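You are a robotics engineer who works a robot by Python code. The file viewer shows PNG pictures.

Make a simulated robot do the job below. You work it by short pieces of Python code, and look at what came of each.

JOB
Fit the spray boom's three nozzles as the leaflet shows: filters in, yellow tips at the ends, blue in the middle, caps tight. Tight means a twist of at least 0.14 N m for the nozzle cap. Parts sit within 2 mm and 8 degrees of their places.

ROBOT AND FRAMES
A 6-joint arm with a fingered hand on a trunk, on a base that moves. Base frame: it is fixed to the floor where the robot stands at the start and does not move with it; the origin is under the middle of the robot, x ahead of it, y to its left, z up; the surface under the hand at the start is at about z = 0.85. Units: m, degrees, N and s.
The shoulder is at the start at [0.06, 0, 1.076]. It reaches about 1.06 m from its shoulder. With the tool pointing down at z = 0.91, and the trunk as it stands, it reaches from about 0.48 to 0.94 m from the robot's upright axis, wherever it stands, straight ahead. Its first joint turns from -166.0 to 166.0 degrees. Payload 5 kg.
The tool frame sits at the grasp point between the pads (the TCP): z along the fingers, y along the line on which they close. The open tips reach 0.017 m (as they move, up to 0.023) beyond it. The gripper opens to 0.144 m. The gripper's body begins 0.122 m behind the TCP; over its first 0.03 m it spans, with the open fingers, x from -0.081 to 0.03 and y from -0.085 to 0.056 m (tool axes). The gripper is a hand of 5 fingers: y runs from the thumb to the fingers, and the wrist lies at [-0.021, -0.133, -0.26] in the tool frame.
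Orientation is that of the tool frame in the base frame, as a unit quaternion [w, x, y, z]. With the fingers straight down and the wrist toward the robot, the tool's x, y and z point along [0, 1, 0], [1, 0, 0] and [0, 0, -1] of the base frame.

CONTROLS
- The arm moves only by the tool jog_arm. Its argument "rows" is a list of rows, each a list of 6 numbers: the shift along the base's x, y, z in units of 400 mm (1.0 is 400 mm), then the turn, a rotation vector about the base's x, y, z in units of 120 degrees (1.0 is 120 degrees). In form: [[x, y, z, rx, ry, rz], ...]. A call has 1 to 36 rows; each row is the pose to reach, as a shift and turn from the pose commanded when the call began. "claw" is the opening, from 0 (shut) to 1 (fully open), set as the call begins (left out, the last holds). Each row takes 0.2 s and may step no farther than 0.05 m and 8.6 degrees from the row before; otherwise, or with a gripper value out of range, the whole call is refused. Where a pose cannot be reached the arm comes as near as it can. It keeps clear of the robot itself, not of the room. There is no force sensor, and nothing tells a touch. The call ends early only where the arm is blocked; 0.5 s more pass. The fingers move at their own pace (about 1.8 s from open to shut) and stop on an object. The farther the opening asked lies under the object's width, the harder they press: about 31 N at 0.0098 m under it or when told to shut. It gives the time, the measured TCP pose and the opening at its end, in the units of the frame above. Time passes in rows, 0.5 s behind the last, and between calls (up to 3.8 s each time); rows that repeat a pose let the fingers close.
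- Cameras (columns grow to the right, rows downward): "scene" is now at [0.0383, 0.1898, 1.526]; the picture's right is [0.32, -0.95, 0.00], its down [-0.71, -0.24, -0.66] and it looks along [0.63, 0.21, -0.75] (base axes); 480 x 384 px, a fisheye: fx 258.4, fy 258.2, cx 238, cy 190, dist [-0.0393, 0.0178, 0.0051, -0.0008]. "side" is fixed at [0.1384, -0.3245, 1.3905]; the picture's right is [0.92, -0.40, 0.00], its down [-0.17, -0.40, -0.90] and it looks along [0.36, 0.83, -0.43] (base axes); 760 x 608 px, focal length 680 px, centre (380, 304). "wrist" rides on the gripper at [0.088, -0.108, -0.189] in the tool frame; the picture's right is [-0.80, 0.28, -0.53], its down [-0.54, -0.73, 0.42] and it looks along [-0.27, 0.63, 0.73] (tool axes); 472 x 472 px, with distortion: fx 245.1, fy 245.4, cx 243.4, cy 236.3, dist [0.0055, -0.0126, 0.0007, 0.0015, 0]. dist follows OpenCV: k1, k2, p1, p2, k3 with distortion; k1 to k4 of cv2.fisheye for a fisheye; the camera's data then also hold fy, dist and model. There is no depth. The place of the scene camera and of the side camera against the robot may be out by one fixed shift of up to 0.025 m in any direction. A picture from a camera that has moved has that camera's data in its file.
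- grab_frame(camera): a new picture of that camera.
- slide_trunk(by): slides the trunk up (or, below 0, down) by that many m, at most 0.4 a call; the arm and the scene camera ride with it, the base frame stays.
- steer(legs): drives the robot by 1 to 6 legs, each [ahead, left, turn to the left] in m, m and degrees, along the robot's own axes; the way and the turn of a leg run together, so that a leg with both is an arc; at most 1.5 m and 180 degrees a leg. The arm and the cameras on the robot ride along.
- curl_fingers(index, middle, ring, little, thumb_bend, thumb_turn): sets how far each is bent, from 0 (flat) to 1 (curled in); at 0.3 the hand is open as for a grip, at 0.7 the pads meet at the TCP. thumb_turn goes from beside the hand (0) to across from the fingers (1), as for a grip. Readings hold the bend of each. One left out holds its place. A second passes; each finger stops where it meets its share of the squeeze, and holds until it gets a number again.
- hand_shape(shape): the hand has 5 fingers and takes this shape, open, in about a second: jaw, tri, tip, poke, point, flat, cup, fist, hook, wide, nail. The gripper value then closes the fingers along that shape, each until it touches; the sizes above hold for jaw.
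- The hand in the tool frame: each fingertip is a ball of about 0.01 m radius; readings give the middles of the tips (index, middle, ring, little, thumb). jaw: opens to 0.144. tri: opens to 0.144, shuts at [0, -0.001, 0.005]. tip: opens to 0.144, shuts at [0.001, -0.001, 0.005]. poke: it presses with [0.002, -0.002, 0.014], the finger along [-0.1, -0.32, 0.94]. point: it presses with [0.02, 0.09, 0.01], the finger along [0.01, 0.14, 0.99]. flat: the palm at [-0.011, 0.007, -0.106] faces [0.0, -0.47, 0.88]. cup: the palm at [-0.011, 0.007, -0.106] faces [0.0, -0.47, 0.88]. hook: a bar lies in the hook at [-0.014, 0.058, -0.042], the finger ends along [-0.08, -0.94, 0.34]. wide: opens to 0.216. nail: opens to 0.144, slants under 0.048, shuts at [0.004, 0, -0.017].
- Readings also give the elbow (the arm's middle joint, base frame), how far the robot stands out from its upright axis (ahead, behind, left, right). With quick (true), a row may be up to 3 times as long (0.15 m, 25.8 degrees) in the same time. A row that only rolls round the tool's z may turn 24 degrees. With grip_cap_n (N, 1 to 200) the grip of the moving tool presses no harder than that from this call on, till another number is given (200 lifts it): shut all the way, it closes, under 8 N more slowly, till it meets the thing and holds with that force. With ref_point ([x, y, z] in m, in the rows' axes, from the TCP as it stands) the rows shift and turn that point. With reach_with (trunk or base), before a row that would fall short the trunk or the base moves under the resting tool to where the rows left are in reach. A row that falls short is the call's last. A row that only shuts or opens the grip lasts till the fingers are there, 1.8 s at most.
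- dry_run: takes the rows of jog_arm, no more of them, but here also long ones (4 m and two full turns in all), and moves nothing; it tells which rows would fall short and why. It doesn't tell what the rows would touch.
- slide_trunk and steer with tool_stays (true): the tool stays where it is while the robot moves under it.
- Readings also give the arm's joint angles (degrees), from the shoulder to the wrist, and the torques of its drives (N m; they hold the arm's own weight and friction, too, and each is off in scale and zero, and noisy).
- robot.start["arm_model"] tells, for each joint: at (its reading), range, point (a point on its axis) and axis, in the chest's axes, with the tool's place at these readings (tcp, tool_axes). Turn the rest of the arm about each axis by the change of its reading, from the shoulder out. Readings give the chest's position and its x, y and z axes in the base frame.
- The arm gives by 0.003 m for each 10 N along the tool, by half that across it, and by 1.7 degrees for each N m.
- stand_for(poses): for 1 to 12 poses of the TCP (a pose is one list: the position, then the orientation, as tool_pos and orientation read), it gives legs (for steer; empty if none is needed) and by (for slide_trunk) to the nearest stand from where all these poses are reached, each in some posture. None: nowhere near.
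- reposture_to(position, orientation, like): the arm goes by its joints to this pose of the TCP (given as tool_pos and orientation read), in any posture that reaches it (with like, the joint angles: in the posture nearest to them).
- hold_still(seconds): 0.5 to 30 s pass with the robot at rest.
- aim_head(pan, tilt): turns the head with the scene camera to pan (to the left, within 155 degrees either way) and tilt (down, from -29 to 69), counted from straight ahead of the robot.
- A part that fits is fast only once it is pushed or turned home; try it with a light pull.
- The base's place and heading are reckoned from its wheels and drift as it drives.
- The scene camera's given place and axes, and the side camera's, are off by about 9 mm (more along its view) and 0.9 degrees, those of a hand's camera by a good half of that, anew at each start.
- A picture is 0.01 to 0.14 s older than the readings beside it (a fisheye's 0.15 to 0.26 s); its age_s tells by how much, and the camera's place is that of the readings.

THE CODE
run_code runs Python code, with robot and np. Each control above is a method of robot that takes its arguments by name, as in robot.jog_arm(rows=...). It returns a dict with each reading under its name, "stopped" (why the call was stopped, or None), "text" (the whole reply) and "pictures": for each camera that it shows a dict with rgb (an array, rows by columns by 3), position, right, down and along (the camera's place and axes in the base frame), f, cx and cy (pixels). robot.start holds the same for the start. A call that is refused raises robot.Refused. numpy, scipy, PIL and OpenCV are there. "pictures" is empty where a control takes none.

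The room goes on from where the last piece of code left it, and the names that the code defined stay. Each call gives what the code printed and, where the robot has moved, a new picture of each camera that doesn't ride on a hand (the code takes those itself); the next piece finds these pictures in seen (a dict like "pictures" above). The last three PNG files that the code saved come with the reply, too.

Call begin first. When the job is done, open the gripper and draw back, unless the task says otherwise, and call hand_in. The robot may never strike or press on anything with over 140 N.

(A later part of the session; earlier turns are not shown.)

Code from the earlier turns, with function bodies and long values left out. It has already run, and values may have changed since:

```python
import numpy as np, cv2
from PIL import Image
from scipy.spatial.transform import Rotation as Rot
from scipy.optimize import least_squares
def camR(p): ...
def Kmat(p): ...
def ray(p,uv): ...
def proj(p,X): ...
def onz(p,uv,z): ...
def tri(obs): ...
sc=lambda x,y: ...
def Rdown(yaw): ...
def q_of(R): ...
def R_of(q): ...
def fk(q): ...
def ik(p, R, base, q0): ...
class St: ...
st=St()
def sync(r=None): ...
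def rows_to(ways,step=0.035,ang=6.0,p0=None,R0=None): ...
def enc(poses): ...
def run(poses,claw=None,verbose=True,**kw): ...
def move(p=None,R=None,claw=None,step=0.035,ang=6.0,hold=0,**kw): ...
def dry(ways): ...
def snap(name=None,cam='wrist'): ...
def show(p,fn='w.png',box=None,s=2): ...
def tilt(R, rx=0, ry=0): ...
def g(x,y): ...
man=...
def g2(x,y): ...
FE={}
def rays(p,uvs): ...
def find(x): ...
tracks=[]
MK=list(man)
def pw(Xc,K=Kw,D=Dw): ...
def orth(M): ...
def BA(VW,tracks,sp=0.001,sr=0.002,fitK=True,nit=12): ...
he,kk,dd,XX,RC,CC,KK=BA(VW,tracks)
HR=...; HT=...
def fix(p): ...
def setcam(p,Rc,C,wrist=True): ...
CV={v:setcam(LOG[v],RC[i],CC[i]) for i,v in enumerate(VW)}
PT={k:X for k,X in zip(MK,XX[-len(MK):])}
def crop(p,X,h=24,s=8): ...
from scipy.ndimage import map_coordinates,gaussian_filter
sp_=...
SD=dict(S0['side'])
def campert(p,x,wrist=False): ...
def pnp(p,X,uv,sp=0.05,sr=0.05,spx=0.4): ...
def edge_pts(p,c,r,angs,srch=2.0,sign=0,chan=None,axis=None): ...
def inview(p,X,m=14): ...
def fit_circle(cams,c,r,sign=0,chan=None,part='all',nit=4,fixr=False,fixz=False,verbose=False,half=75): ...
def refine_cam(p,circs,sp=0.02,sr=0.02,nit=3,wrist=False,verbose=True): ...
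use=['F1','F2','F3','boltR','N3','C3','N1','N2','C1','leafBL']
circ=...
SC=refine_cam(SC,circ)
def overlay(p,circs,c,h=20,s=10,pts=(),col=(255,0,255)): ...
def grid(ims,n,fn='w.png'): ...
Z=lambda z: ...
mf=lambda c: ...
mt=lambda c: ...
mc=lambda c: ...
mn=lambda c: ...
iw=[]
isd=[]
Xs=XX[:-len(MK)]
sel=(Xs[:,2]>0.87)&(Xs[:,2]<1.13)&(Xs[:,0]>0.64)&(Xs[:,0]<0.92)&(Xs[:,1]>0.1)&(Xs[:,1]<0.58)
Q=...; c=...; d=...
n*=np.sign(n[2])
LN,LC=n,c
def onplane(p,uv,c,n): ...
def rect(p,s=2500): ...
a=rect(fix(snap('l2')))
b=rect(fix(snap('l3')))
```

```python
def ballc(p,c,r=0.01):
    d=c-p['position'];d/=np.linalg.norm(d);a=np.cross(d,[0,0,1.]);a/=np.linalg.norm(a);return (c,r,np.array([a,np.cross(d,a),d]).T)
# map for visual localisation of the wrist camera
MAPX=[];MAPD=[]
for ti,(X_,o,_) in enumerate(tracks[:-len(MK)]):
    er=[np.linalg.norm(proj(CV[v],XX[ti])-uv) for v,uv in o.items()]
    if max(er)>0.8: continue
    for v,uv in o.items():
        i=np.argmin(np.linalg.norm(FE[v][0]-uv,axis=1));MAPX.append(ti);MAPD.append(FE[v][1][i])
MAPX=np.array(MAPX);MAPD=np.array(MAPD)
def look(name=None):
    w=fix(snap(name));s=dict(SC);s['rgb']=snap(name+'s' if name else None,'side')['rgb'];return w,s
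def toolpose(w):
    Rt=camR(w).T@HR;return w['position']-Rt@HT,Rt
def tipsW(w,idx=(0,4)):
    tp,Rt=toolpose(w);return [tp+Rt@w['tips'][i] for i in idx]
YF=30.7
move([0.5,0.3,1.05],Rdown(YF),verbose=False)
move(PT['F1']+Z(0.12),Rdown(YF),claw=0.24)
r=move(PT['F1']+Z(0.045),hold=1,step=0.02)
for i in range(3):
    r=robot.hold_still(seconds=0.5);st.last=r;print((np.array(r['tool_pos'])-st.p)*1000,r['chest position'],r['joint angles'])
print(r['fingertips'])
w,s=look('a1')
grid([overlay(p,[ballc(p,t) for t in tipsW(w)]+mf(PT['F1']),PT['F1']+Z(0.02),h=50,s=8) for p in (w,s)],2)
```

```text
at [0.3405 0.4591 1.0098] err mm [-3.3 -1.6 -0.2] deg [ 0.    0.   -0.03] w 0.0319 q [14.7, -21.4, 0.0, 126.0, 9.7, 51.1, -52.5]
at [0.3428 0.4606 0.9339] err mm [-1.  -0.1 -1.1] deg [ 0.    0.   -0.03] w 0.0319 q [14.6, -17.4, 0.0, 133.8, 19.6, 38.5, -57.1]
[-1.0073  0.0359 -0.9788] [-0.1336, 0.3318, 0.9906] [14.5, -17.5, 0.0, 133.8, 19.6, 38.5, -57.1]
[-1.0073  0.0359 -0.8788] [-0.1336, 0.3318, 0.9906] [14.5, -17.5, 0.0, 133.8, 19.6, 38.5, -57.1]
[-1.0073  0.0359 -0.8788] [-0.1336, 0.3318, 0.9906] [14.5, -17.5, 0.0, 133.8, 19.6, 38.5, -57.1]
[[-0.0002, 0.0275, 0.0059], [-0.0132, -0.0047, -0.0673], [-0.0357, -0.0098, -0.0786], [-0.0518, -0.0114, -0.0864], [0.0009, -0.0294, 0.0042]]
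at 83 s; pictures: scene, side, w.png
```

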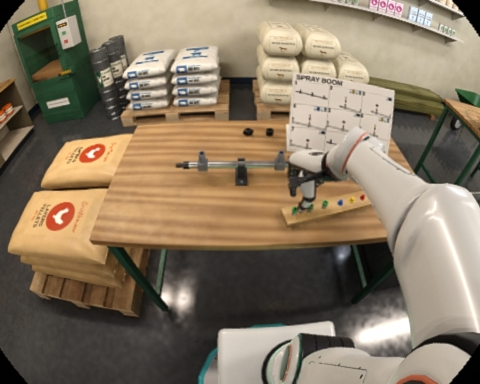

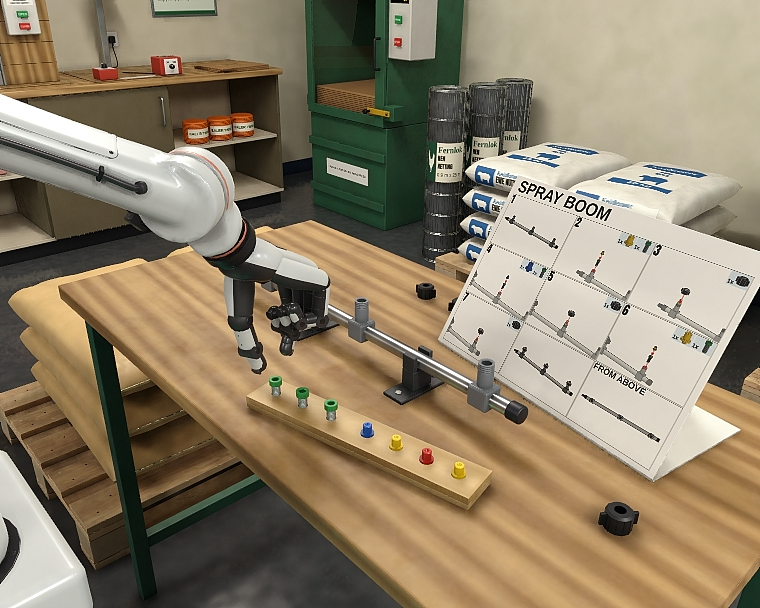

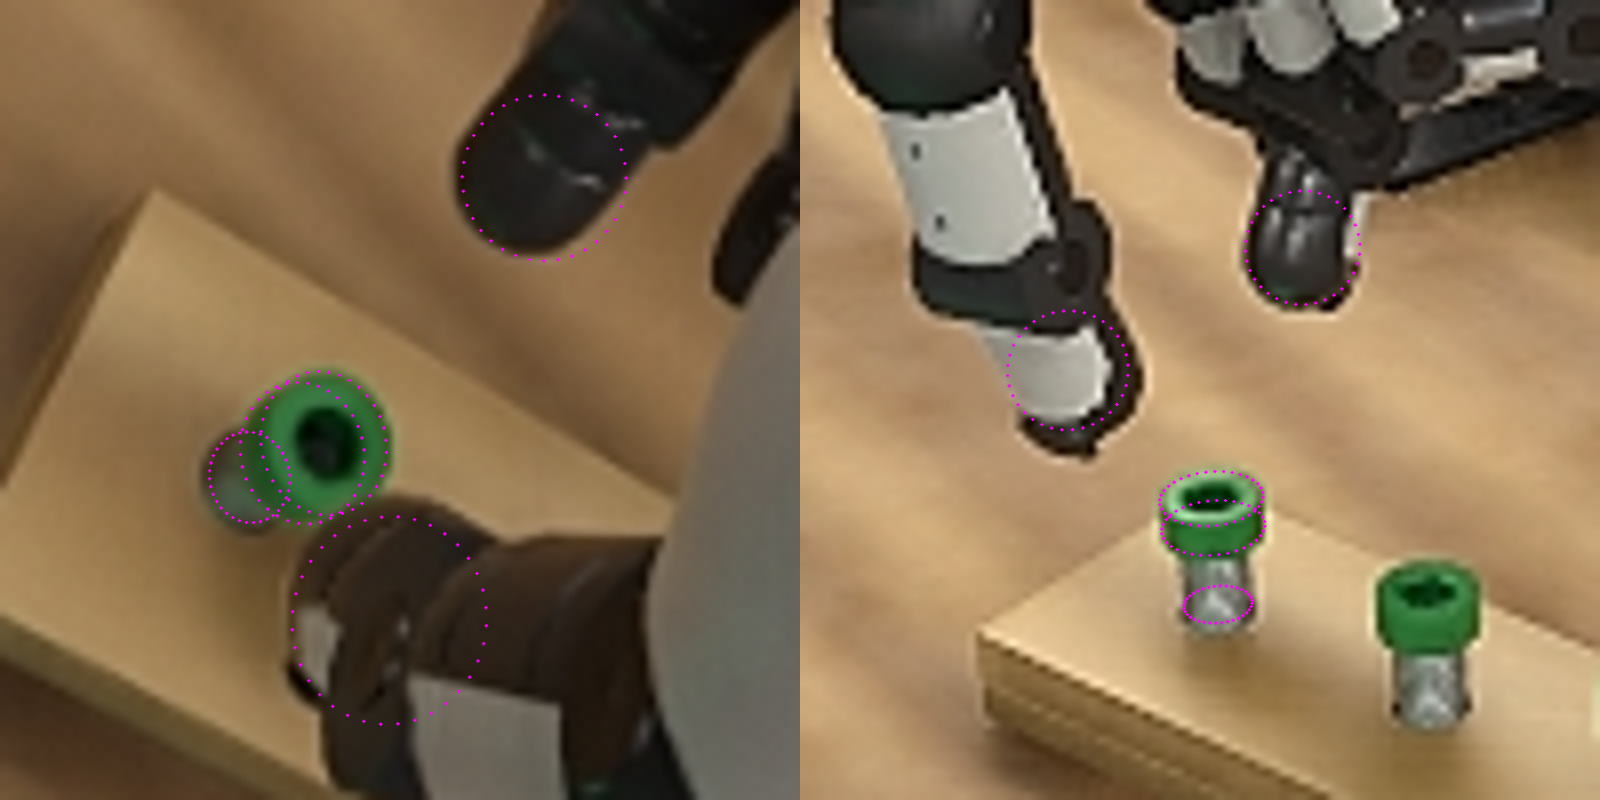

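```python
def meas_cmd_err():
    return np.array(st.last['tool_pos'])-st.p
def find_top(w,c,r,chan,**kw):
    return fit_circle([w],c,r,1,chan,fixr=True,fixz=True,**kw)[:3]
G_F=np.array([0.0007,0.0,0.001])   # collar top centre in the tool frame when gripped
def rel(w,X):
    tp,Rt=toolpose(w);return Rt.T@(X-tp)
c=find_top(w,PT['F1'],.0049,(0,1,0));print(c-PT['F1'],rel(w,c))
tgt=PT['F1']-st.R.apply(G_F)
move(tgt+Z(0.012)-meas_cmd_err(),step=0.008,hold=1)
w,s=look();c=find_top(w,PT['F1'],.0049,(0,1,0));d=rel(w,c)-G_F;print(c-PT['F1'],d*1000)
move(st.p+st.R.apply(d),step=0.005,hold=1)
w,s=look('a2');c=find_top(w,PT['F1'],.0049,(0,1,0));d=rel(w,c)-G_F;print(c-PT['F1'],d*1000)
grid([overlay(p,[ballc(p,t) for t in tipsW(w)]+mf(PT['F1']),PT['F1'],h=40,s=10) for p in (w,s)],2)
```

```text
[ 0.0003 -0.0005 -0.    ] [-0.001   0.001   0.0443]
at [0.3443 0.4605 0.9021] err mm [-0.9  0.5 -1.8] deg [-0.04  0.16 -0.03] w 0.0319 q [14.6, -14.7, 0.0, 136.2, 25.4, 33.5, -60.9]
[ 0.0009 -0.0009 -0.    ] [-0.6024 -0.6731 11.6465]
at [0.3455 0.4609 0.8908] err mm [ 0.6  1.7 -1.4] deg [ 0.    0.   -0.03] w 0.0319 q [14.6, -13.5, 0.0, 137.0, 28.2, 31.6, -63.0]
[ 0.0006 -0.0004 -0.    ] [ 0.031  -1.5129 -0.1128]
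at 85 s; pictures: scene, side, w.png
```

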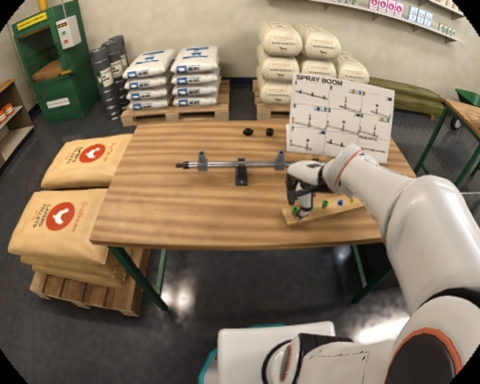

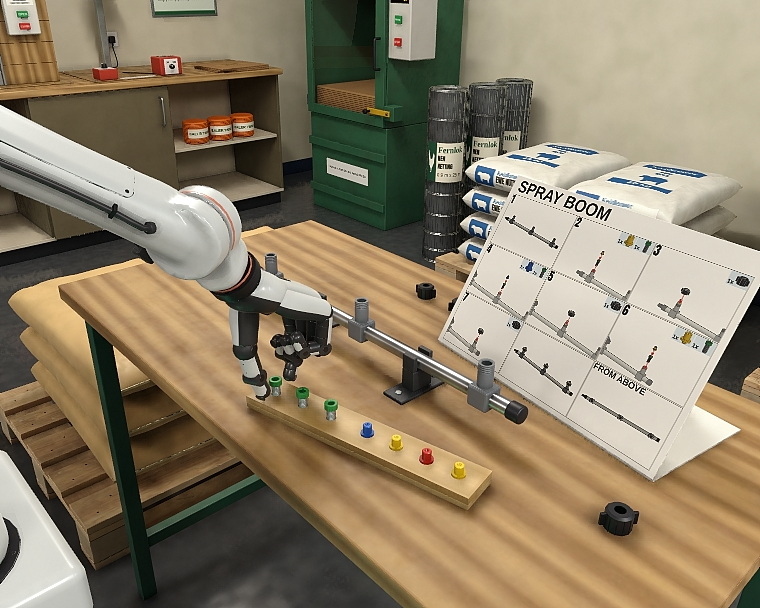

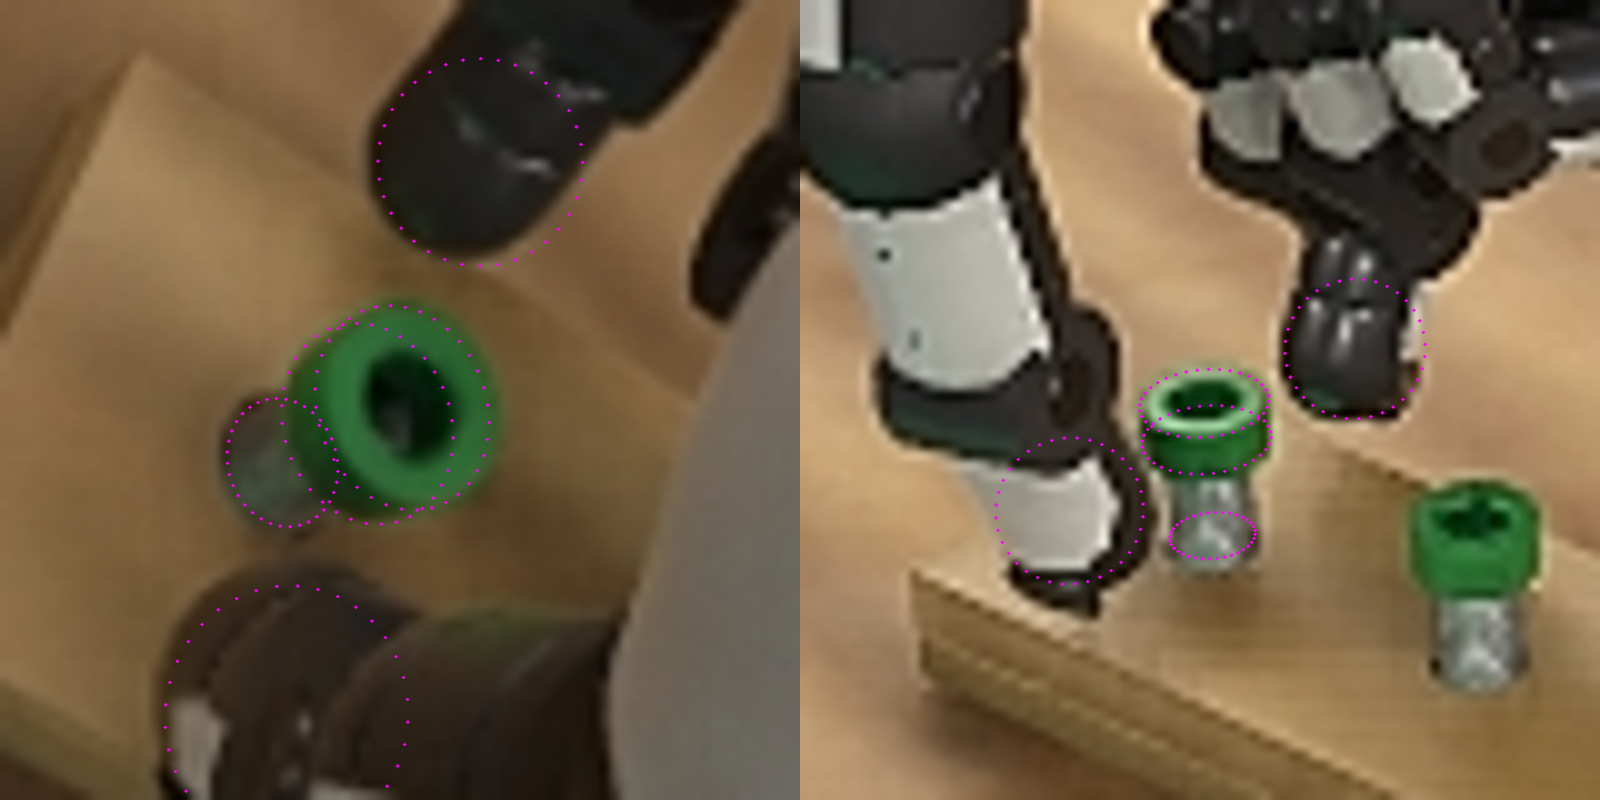

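```python
move(st.p+st.R.apply([-0.0003,-0.0012,0]),hold=1)
w,s=look();c=find_top(w,PT['F1'],.0049,(0,1,0));d=rel(w,c)-G_F;print(d*1000)
r=move(claw=0.0,hold=8,grip_cap_n=7);print(r['fingertips'][0],r['fingertips'][4],r['bend'])
w,s=look('a3');c=find_top(w,PT['F1'],.0049,(0,1,0));d=rel(w,c)-G_F;print(c-PT['F1'],d*1000)
grid([overlay(p,mf(PT['F1']),PT['F1'],h=40,s=10) for p in (w,s)],2)
```

```text
at [0.345  0.4592 0.8909] err mm [ 1.   0.9 -1.3] deg [-0.16 -0.04 -0.03] w 0.0319 q [14.8, -13.6, 0.0, 137.1, 28.4, 31.6, -63.4]
[ 0.9486 -0.6127 -0.3527]
at [0.3451 0.4593 0.8909] err mm [ 1.1  1.  -1.3] deg [ 0.    0.   -0.03] w 0.0126 q [14.8, -13.6, 0.0, 137.1, 28.4, 31.6, -63.3]
[0.0018, 0.0161, 0.0061] [-0.0002, -0.0203, 0.004] [0.66, 0.98, 0.99, 1.0, 0.65, 1.0]
[ 0.0013  0.0004 -0.    ] [ 1.0503  0.0951 -0.2902]
at 89 s; pictures: scene, side, w.png
```

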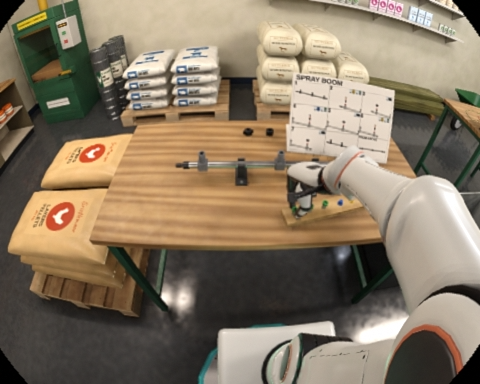

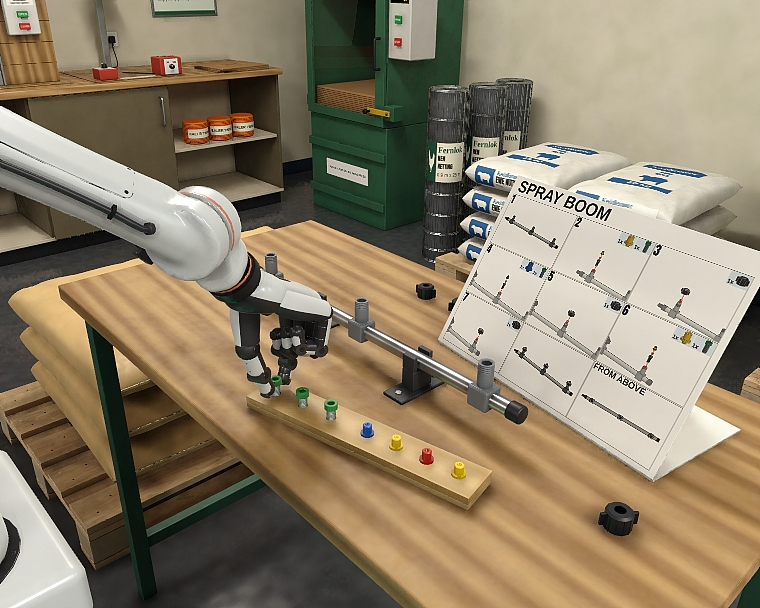

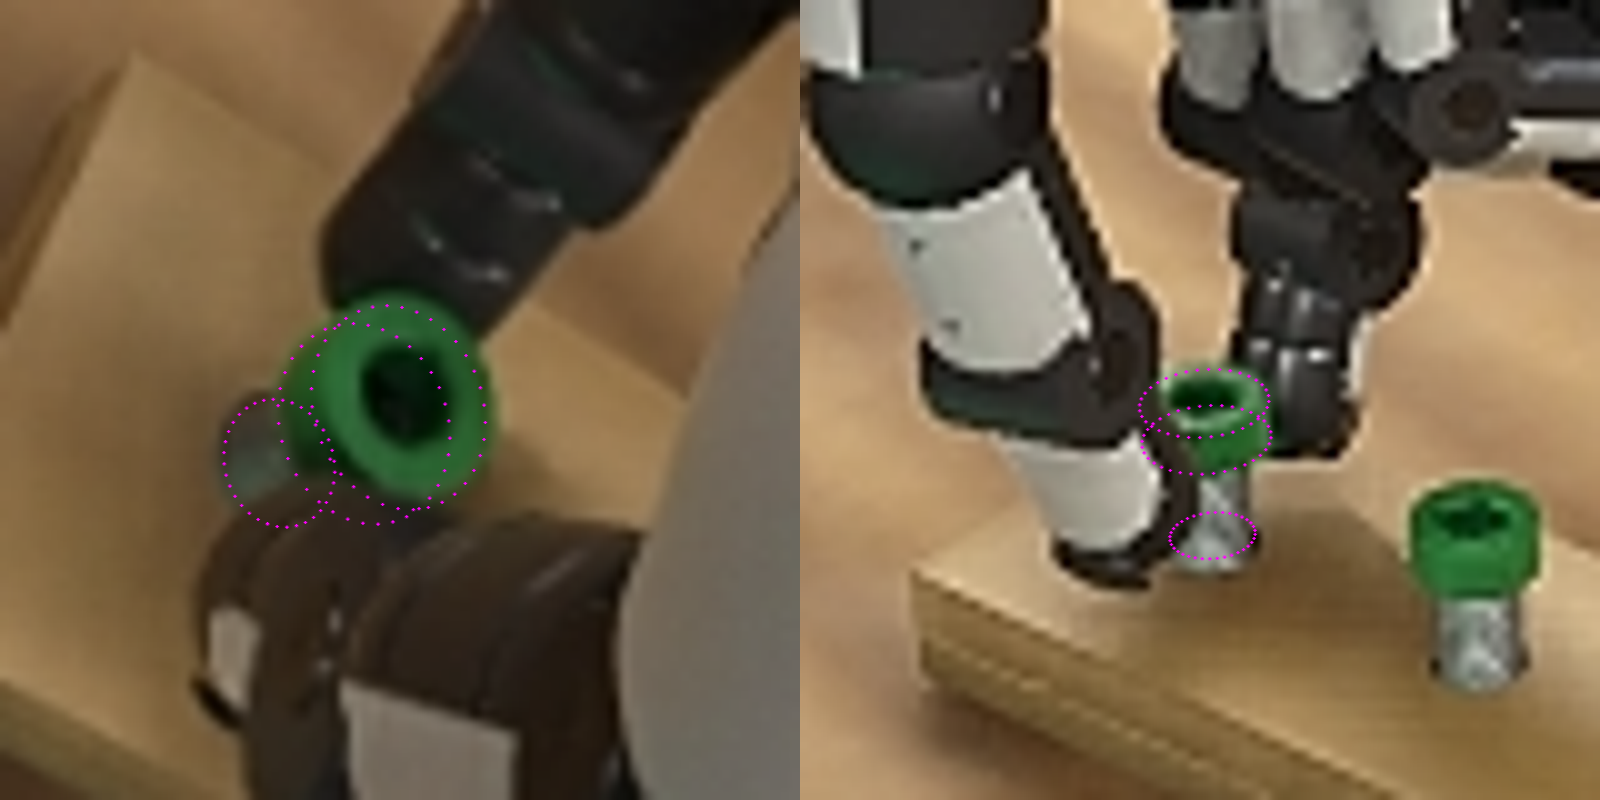

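```python
r=move(st.p+Z(0.008),step=0.002,hold=1)
w1,s1=look('a4')
r=move(st.p+Z(0.03),step=0.004,hold=1);print(r['fingertips'][0],r['fingertips'][4],r['bend'])
w,s=look('a5')
def held(w,g): tp,Rt=toolpose(w);return tp+Rt@g
g=G_F+[.001,0,0]
mf=lambda c:[(c,.009),(c-Z(.007),.009),(c-Z(.035),.0062)]
grid([overlay(p,mf(held(ww,g)),held(ww,g)-Z(.012),h=40,s=9) for p,ww in ((w1,w1),(s1,w1),(w,w),(s,w))],2)
```

```text
at [0.3442 0.459  0.8988] err mm [ 0.2  0.7 -1.4] deg [-0.06 -0.1  -0.03] w 0.0125 q [14.9, -14.6, 0.0, 136.7, 26.6, 32.9, -62.2]
at [0.3437 0.4585 0.9298] err mm [-0.3  0.2 -0.4] deg [-0.06 -0.1  -0.03] w 0.0126 q [15.0, -17.0, 0.0, 134.1, 20.6, 38.0, -58.2]
[0.0018, 0.0161, 0.0061] [-0.0002, -0.0203, 0.004] [0.66, 0.97, 0.99, 1.0, 0.65, 1.0]
at 92 s; pictures: scene, side, w.png
```

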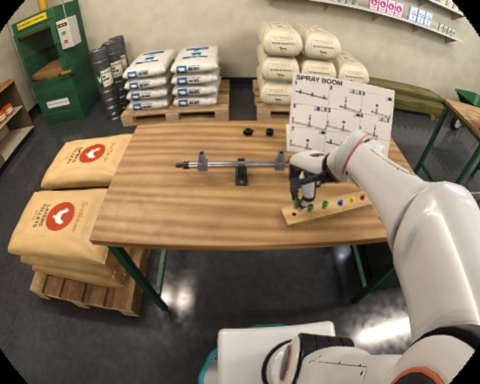

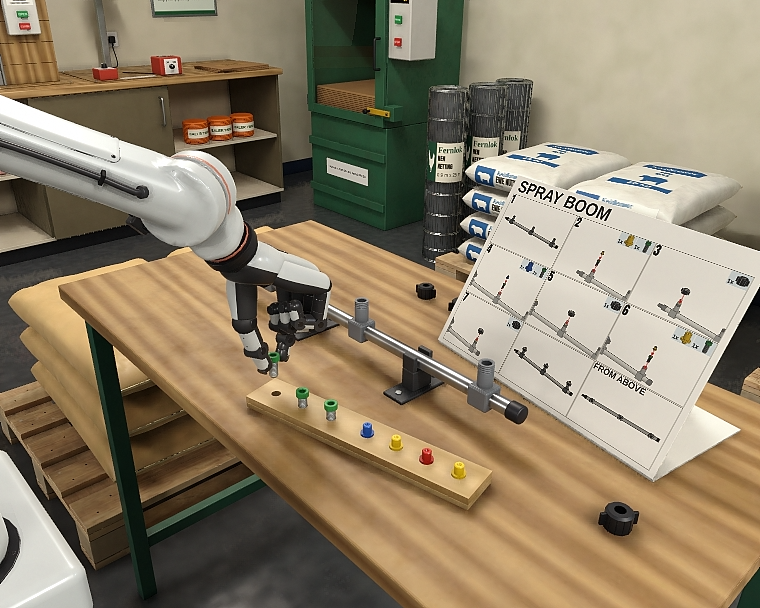

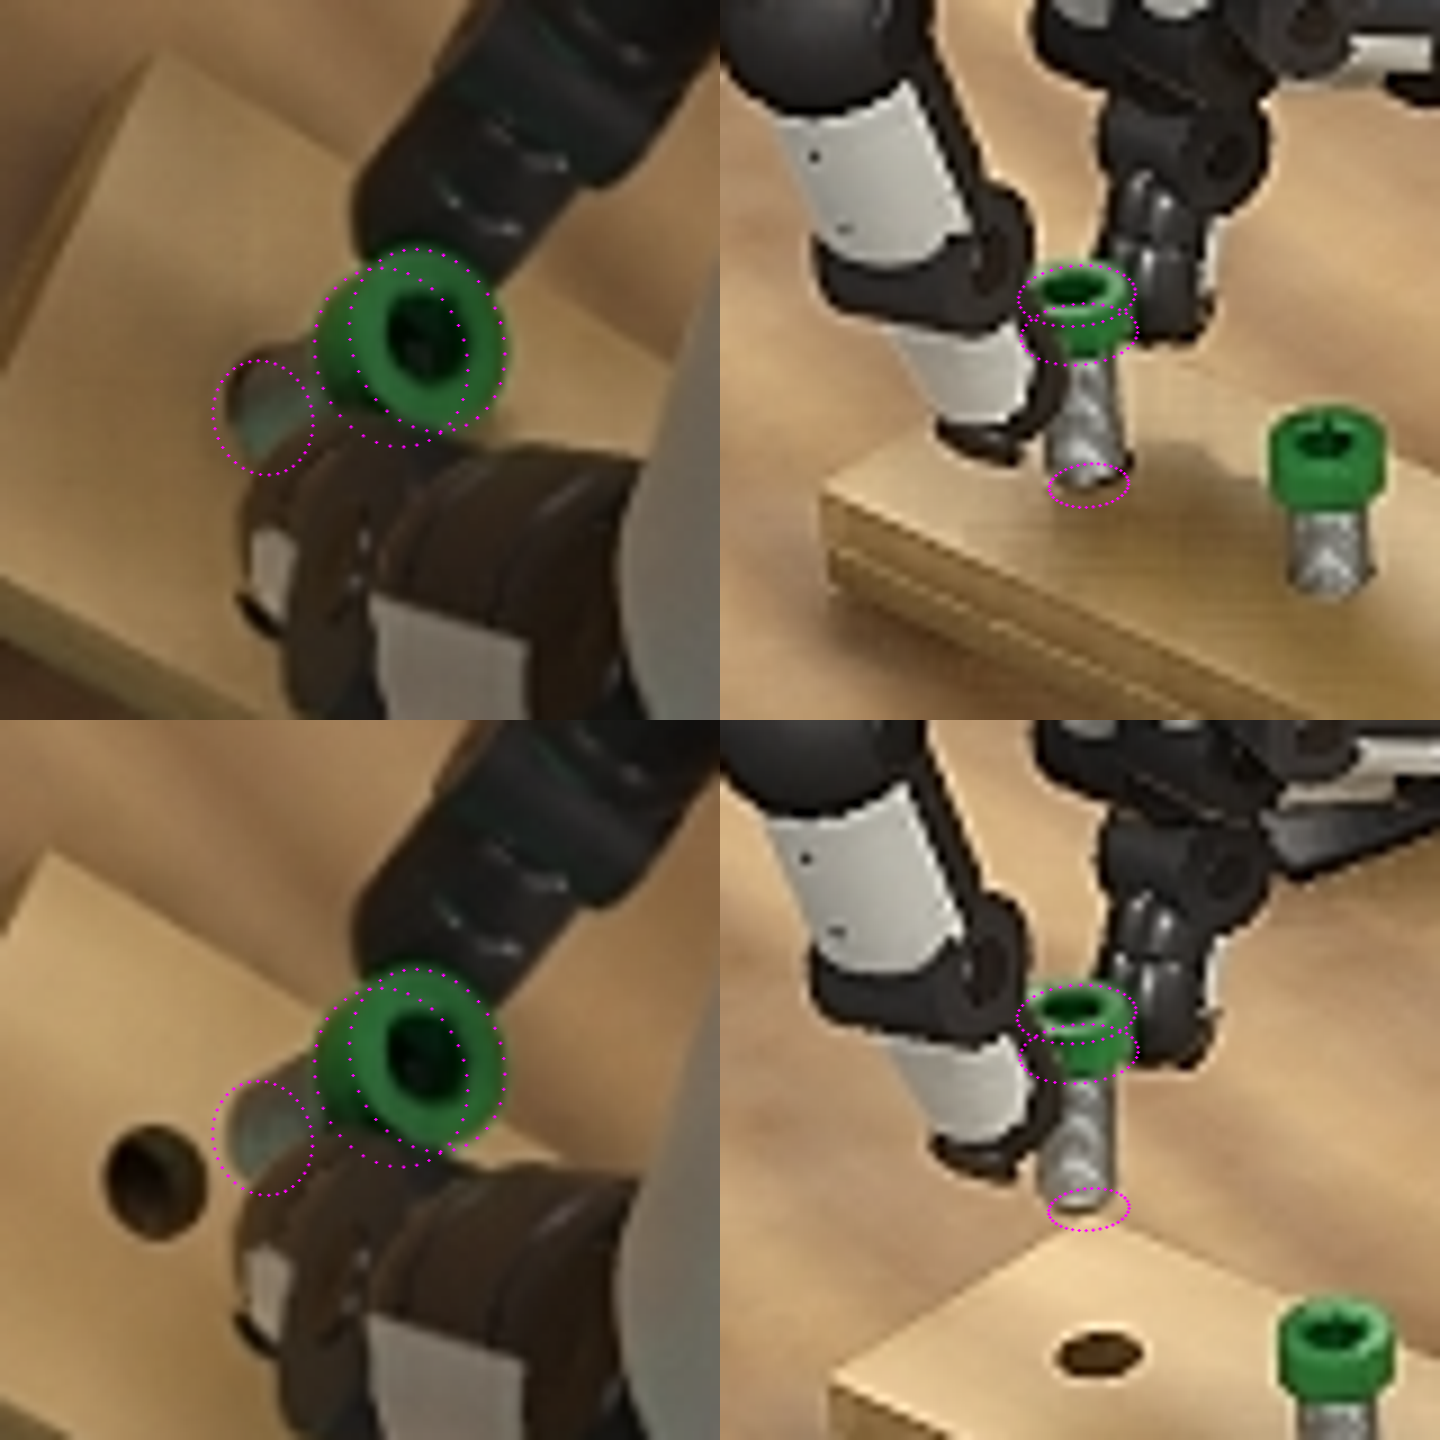

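```python
move(st.p*[1,1,0]+Z(1.0),step=0.02,verbose=False)
ims=[];obsF=[]
for yaw in (25,-20):
    move([0.47,0.11,0.99],Rdown(yaw),hold=2,step=0.025,ang=5)
    w,s=look('b%d'%yaw);obsF.append((w,s));ims+=[overlay(w,[],held(w,g)-Z(.012),h=30,s=12),overlay(s,[],held(w,g)-Z(.016),h=30,s=12)]
grid(ims,2)
```

```text
at [0.468  0.1103 0.9893] err mm [-2.   0.3 -0.7] deg [ 0.13 -0.22  0.07] w 0.0137 q [54.8, 15.0, 0.0, 90.7, 18.0, 70.9, -95.9]
at [0.47   0.1101 0.9901] err mm [0.  0.1 0.1] deg [ 0.04 -0.25 -0.04] w 0.0108 q [46.2, 3.9, 0.0, 104.4, -2.5, 40.4, -22.9]
at 100 s; pictures: scene, side, w.png
```

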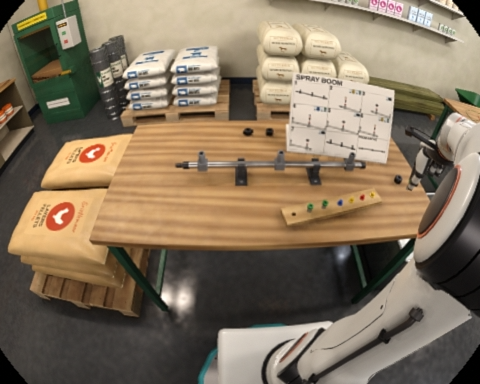

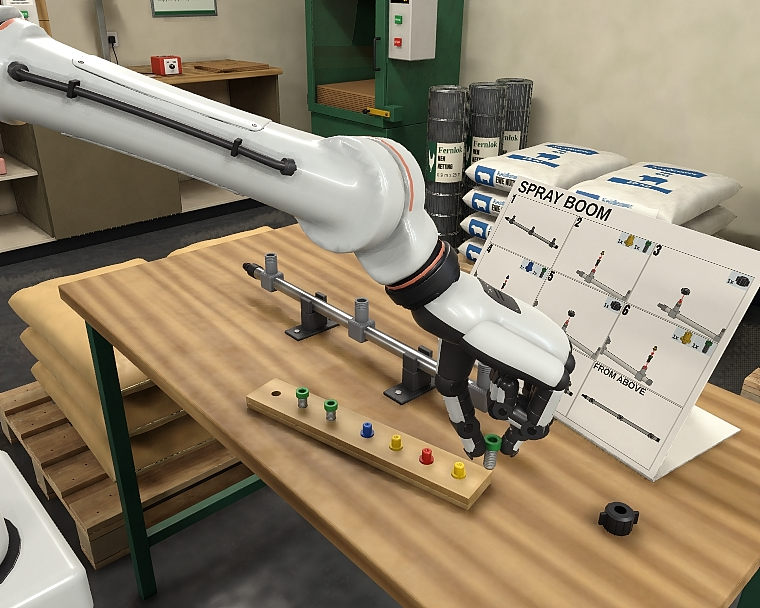

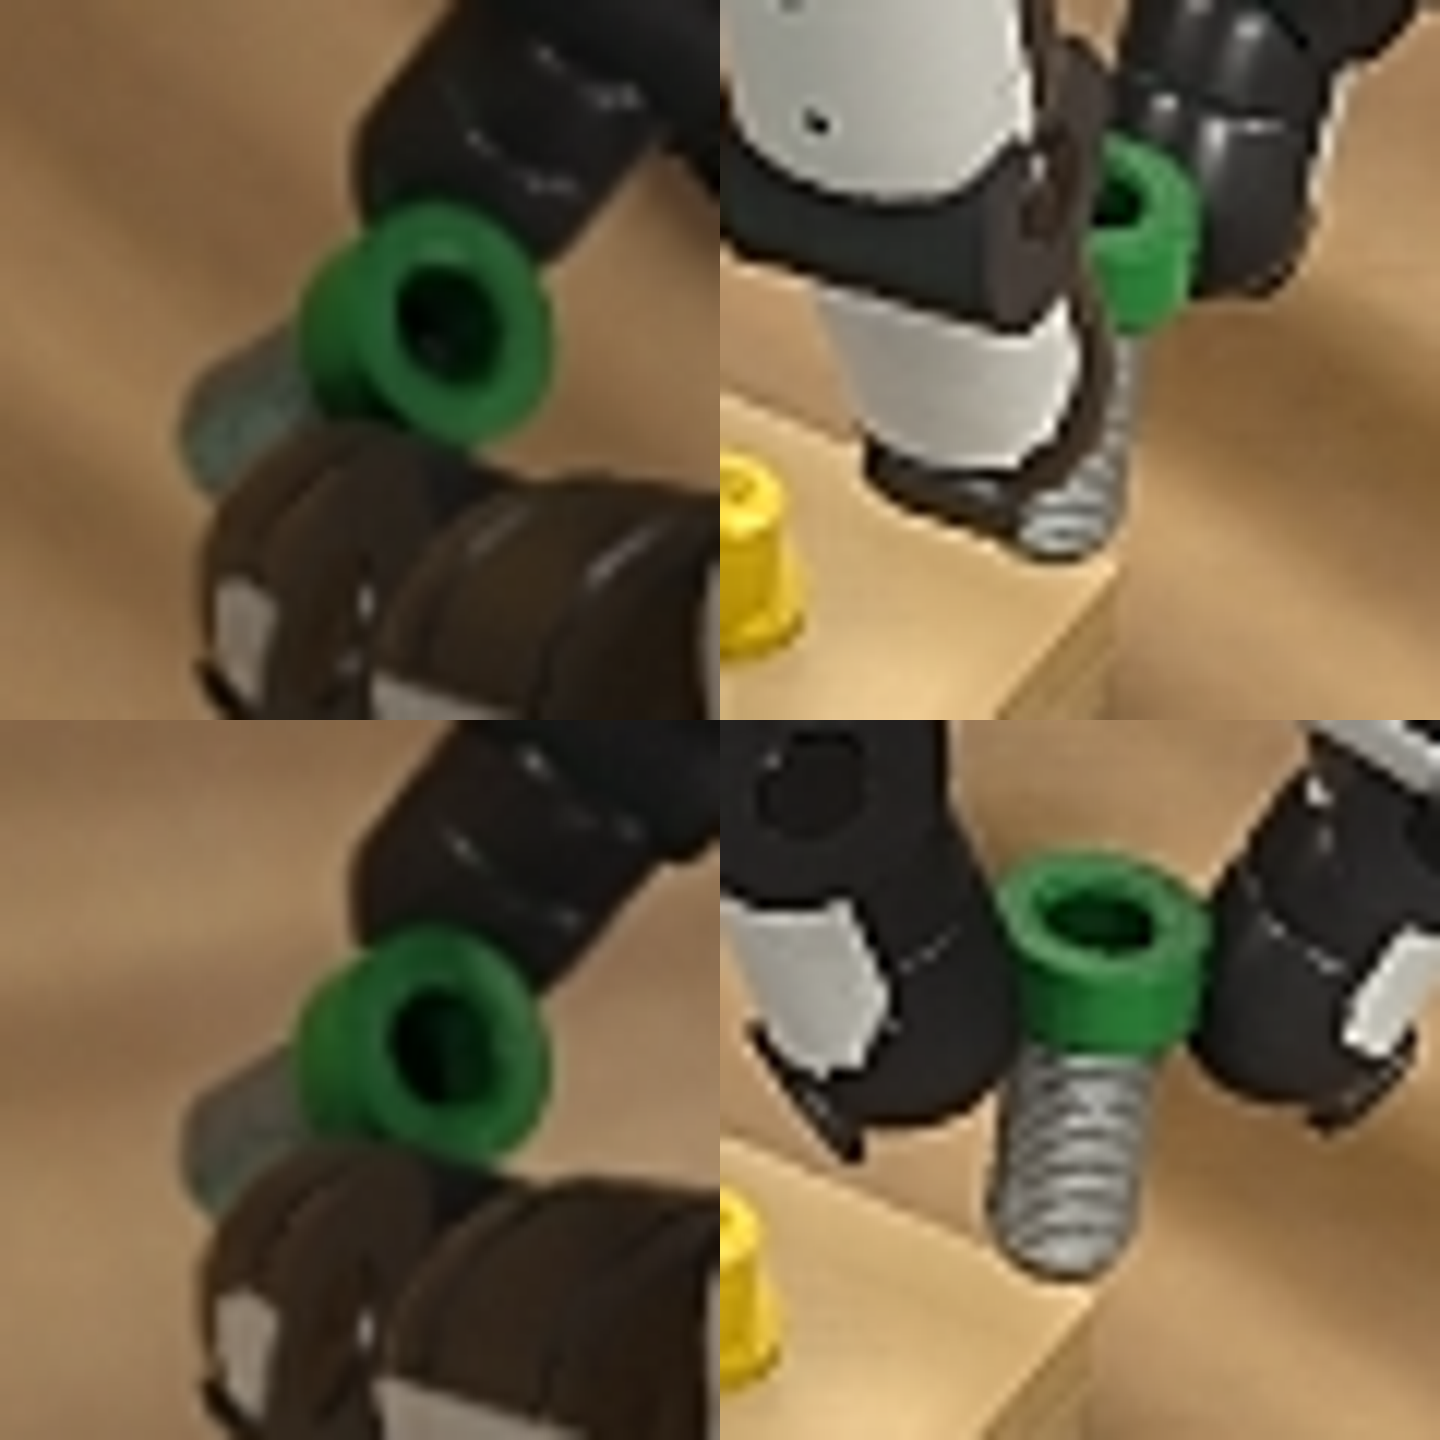

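```python
def frame(ax):
    ax=ax/np.linalg.norm(ax);e=np.array([1.,0,0]);e=e-ax*(e@ax);e/=np.linalg.norm(e);return np.array([e,np.cross(ax,e),ax]).T
def feat_pts(p,c,A,ft):
    # returns 3D points and tangents, outward reference points.  A[:,2] is the part's up axis
    d=A.T@(c-p['position']);az=np.arctan2(d[1],d[0])
    if ft[0]=='c':
        _,h,r,a0,a1,n=ft[:6];a=az+np.radians(np.linspace(a0,a1,n));E=np.c_[np.cos(a),np.sin(a),0*a]@A.T;T=np.c_[-np.sin(a),np.cos(a),0*a]@A.T
        return c+A[:,2]*h+r*E,T,E
    _,h0,h1,r,side,n=ft[:6];a=az+side*(np.pi/2+r/np.hypot(d[0],d[1]));E=np.tile(A@[np.cos(a),np.sin(a),0],(n,1))
    return c+np.linspace(h0,h1,n)[:,None]*A[:,2]+r*E,np.tile(A[:,2],(n,1)),E
def search(p,X,T,E,srch,sign,chan,dark=0):
    uv=proj(p,X);t=proj(p,X+1e-4*T)-uv;t/=np.linalg.norm(t,axis=1)[:,None];n=np.c_[t[:,1],-t[:,0]]
    n*=np.sign((n*(proj(p,X+1e-4*E)-uv)).sum(1))[:,None]
    s=np.arange(-srch-.7,srch+.701,0.1);S=uv[:,None,:]+s[None,:,None]*n[:,None,:]
    x0,y0=np.maximum(np.floor(S.reshape(-1,2).min(0)).astype(int)-8,0);x1,y1=np.ceil(S.reshape(-1,2).max(0)).astype(int)+8
    im=p['rgb'][y0:y1,x0:x1].astype(float)
    V=map_coordinates(im@np.array(chan,float),[S[...,1]-y0,S[...,0]-x0],order=3,mode='nearest')
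    G=sign*(V[:,14:]-V[:,:-14]) if sign else np.abs(V[:,14:]-V[:,:-14])
    j=G.argmax(1);ok=(j>0)&(j<G.shape[1]-1)&(G.max(1)>6);e=uv+s[7:-7][j][:,None]*n
    if dark:
        for o in (-1.5,2):
            q=e+o*n;ok&=map_coordinates(im.max(2),[q[:,1]-y0,q[:,0]-x0],order=1,mode='nearest')>dark
    return e,n,ok
def fit_model(views,x0,sig,nit=4,srch0=2.5):
    # views: list of (cam, fn(x)->(c,A,features))
    x=np.array(x0,float);sig=np.array(sig,float)
    for it in range(nit):
        obs=[]
        for p,fn in views:
            c,A,fts=fn(x);obs.append([search(p,*feat_pts(p,c,A,ft),srch0 if it<2 else 1.2,*ft[6:]) for ft in fts])
        def f(y):
            out=[]
            for (p,fn),ob in zip(views,obs):
                c,A,fts=fn(y);X=np.vstack([feat_pts(p,c,A,ft)[0] for ft in fts]);e,n,ok=[np.concatenate([o[i] for o in ob]) for i in range(3)]
                r=ok*((proj(p,X)-e)*n).sum(1)/0.35;out.append(np.sign(r)*np.sqrt(np.log1p(r*r)))
            return np.concatenate(out+[(y-x0)/sig])
        s=least_squares(f,x,x_scale=sig,max_nfev=30);x=s.x
    sd=np.sqrt(np.diag(np.linalg.inv(s.jac.T@s.jac)))
    return x,sd,obs
def draw_fit(p,fn,x,ob,c0,h=30,s=12,extra=()):
    c,A,fts=fn(x);im=overlay(p,list(extra),c0,h,s,col=(0,255,255));u,v=np.round(proj(p,c0)).astype(int)
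    for ft,(e,n,ok) in zip(fts,ob):
        for w_,o in zip(proj(p,feat_pts(p,c,A,ft)[0]),ok):
            w_=(w_-[u-h,v-h]+.5)*s-.5;cv2.circle(im,(int(w_[0]*16),int(w_[1]*16)),24,(255,0,255) if o else (90,90,255),-1,cv2.LINE_AA,4)
    return im
GRN=(-.5,1,-.5);RB=(1,0,-1)
def ffeat(L,rb,wrist):
    return [('c',0,.0049,0,345,24,1,(0,1,0)),('c',0,.009,-80,80,11,-1,GRN),('c',-.008,.009,110,250,9,-1,GRN),
            ('l',-.021 if wrist else -.015,-L+.002,rb,1,8,1,RB,75),('l',-.021 if wrist else -.015,-L+.002,rb,-1,8,1,RB,75),('c',-L,rb-.0003,105,255,11,1,RB,75)]
def mk(w,p,off):
    tp,Rt=toolpose(w)
    def fn(x):
        c=tp+Rt@x[:3]+(x[off:off+3] if off else 0);A=frame(Rt@np.array([x[3],x[4],-1.]));return c,A,ffeat(x[5],x[6],not off)
    return p,fn
V=[mk(obsF[0][0],obsF[0][0],0),mk(obsF[1][0],obsF[1][0],0),mk(obsF[0][0],obsF[0][1],7),mk(obsF[1][0],obsF[1][1],10)]
x,sd,ob=fit_model(V,np.r_[g,0,0,.032,.006,np.zeros(6)],[.002]*3+[.1,.1,.003,.001]+[.0008]*6)
print(x*1000,'\n',sd*1000)
grid([draw_fit(p,fn,x,o,fn(x)[0]-Z(.014)) for (p,fn),o in zip(V,ob)],2)
```

```text
[ 2.1892  0.1407  0.447   4.1334 34.7406 32.2633  6.0952 -0.3138  0.3815  0.2577 -0.2828  0.5184 -0.1337] 
 [0.2183 0.2624 0.4727 4.3219 5.0137 0.2076 0.0787 0.4137 0.6096 0.5428 0.3914 0.6538 0.595 ]
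at 100 s; pictures: w.png
```

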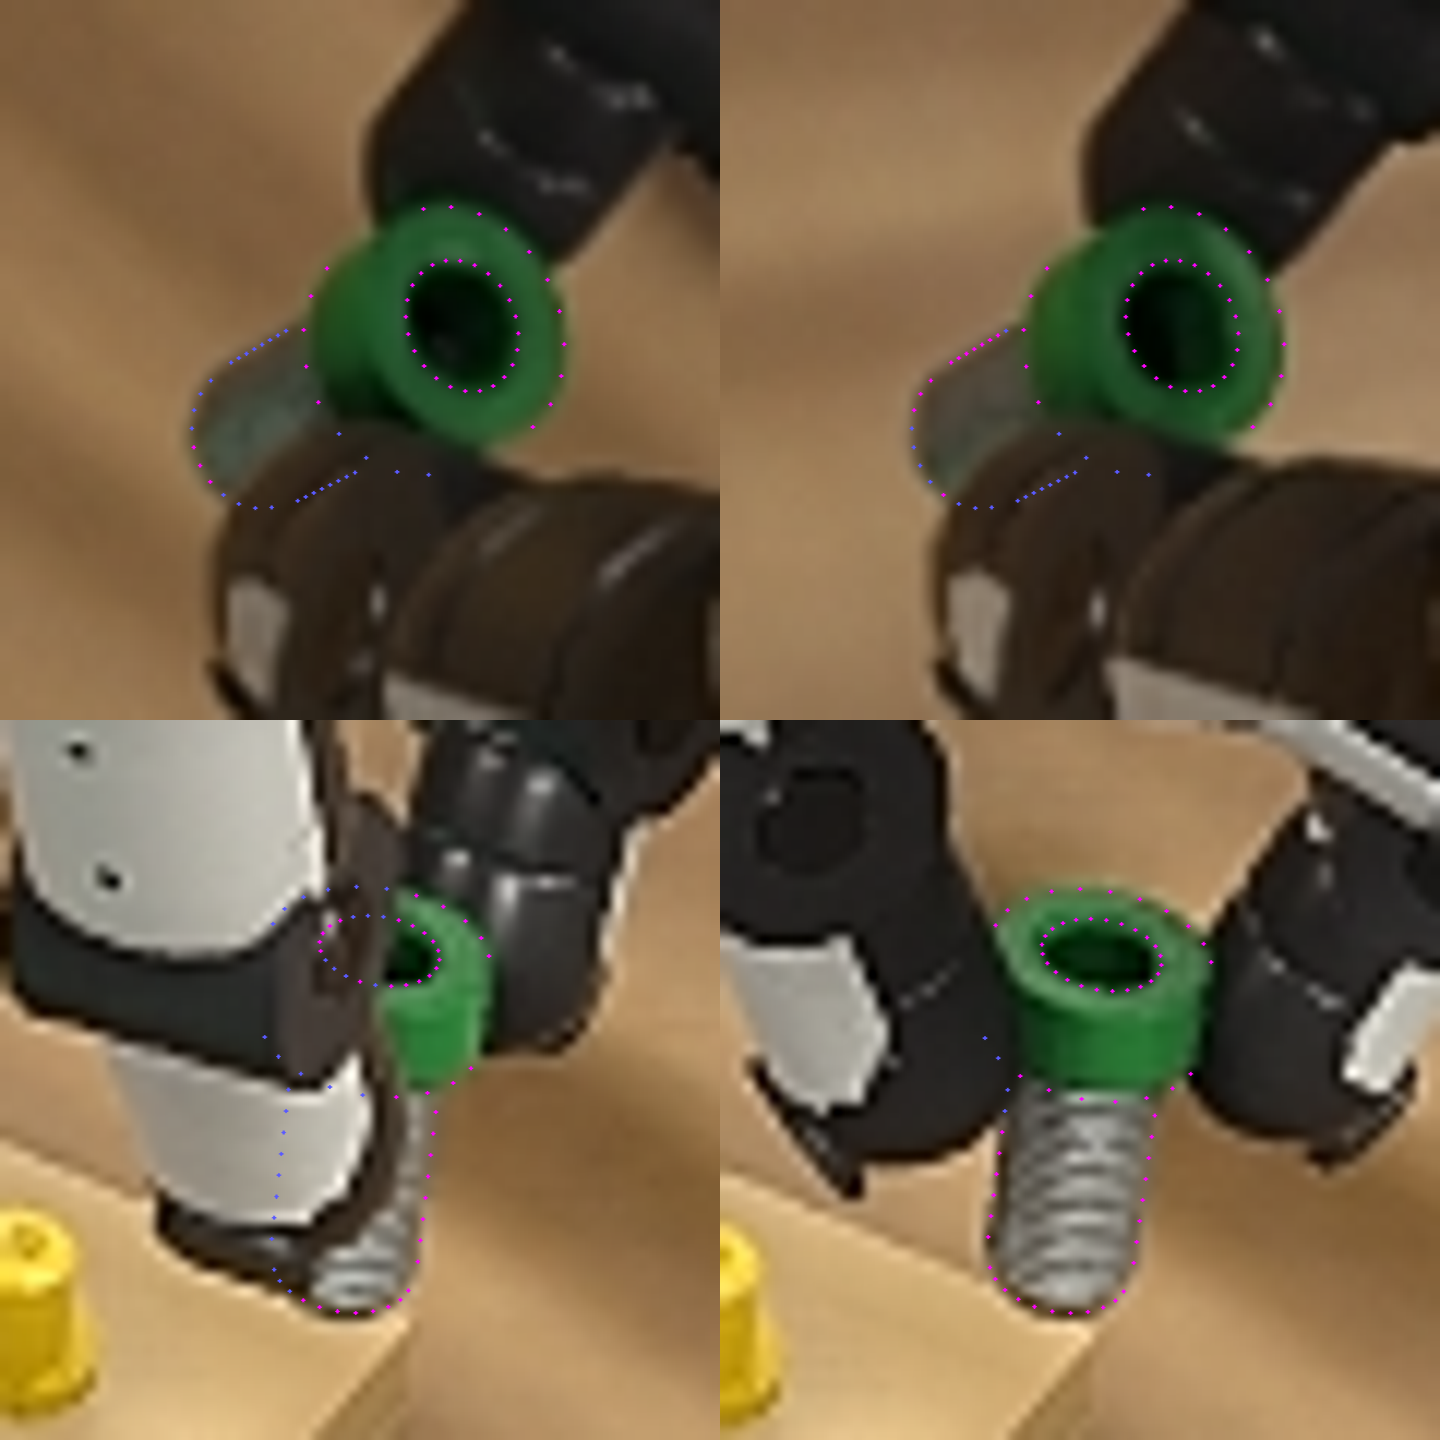

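```python
gT=x[:3].copy();gA=np.array([x[3],x[4],-1.]);gA/=np.linalg.norm(gA);LF=0.0323
def Rfor(yaw,ax):
    R=Rdown(yaw);a=R.apply(ax);v=np.cross(a,[0,0,1.]);return Rot.from_rotvec(v/ (np.linalg.norm(v)+1e-12)*np.arcsin(np.linalg.norm(v)))*R
gE=gT-LF*gA
R1=Rfor(15,gA)
move([0.47,0.2,1.05],Rdown(0),step=0.025,verbose=False)
move(PT['N1']+Z(0.07)-R1.apply(gE),R1,step=0.025,hold=1)
move(PT['N1']+Z(0.014)-R1.apply(gE),R1,step=0.008,hold=2)
w,s=look('c1')
grid([overlay(p,mn(PT['N1'])[:2]+[(held(w,gT),.0049),(held(w,gE),.006)],PT['N1']+Z(.012),h=h_,s=720//(2*h_)) for p,h_ in ((w,36),(s,24))],2)
print((held(w,gE)-PT['N1'])*1000)
```

```text
at [0.4305 0.7749 1.0497] err mm [ 0.2  0.1 -2. ] deg [ 0.25 -0.05 -0.29] w 0.0129 q [-25.5, 11.8, 0.0, 86.9, -38.8, 56.5, 25.1]
at [0.4304 0.7732 0.9938] err mm [ 0.1 -1.6 -1.9] deg [ 0.25 -0.05 -0.2 ] w 0.0129 q [-25.4, 12.8, 0.0, 93.4, -39.7, 48.4, 31.9]
[-0.2842 -0.9148 12.5419]
at 110 s; pictures: scene, side, w.png
```

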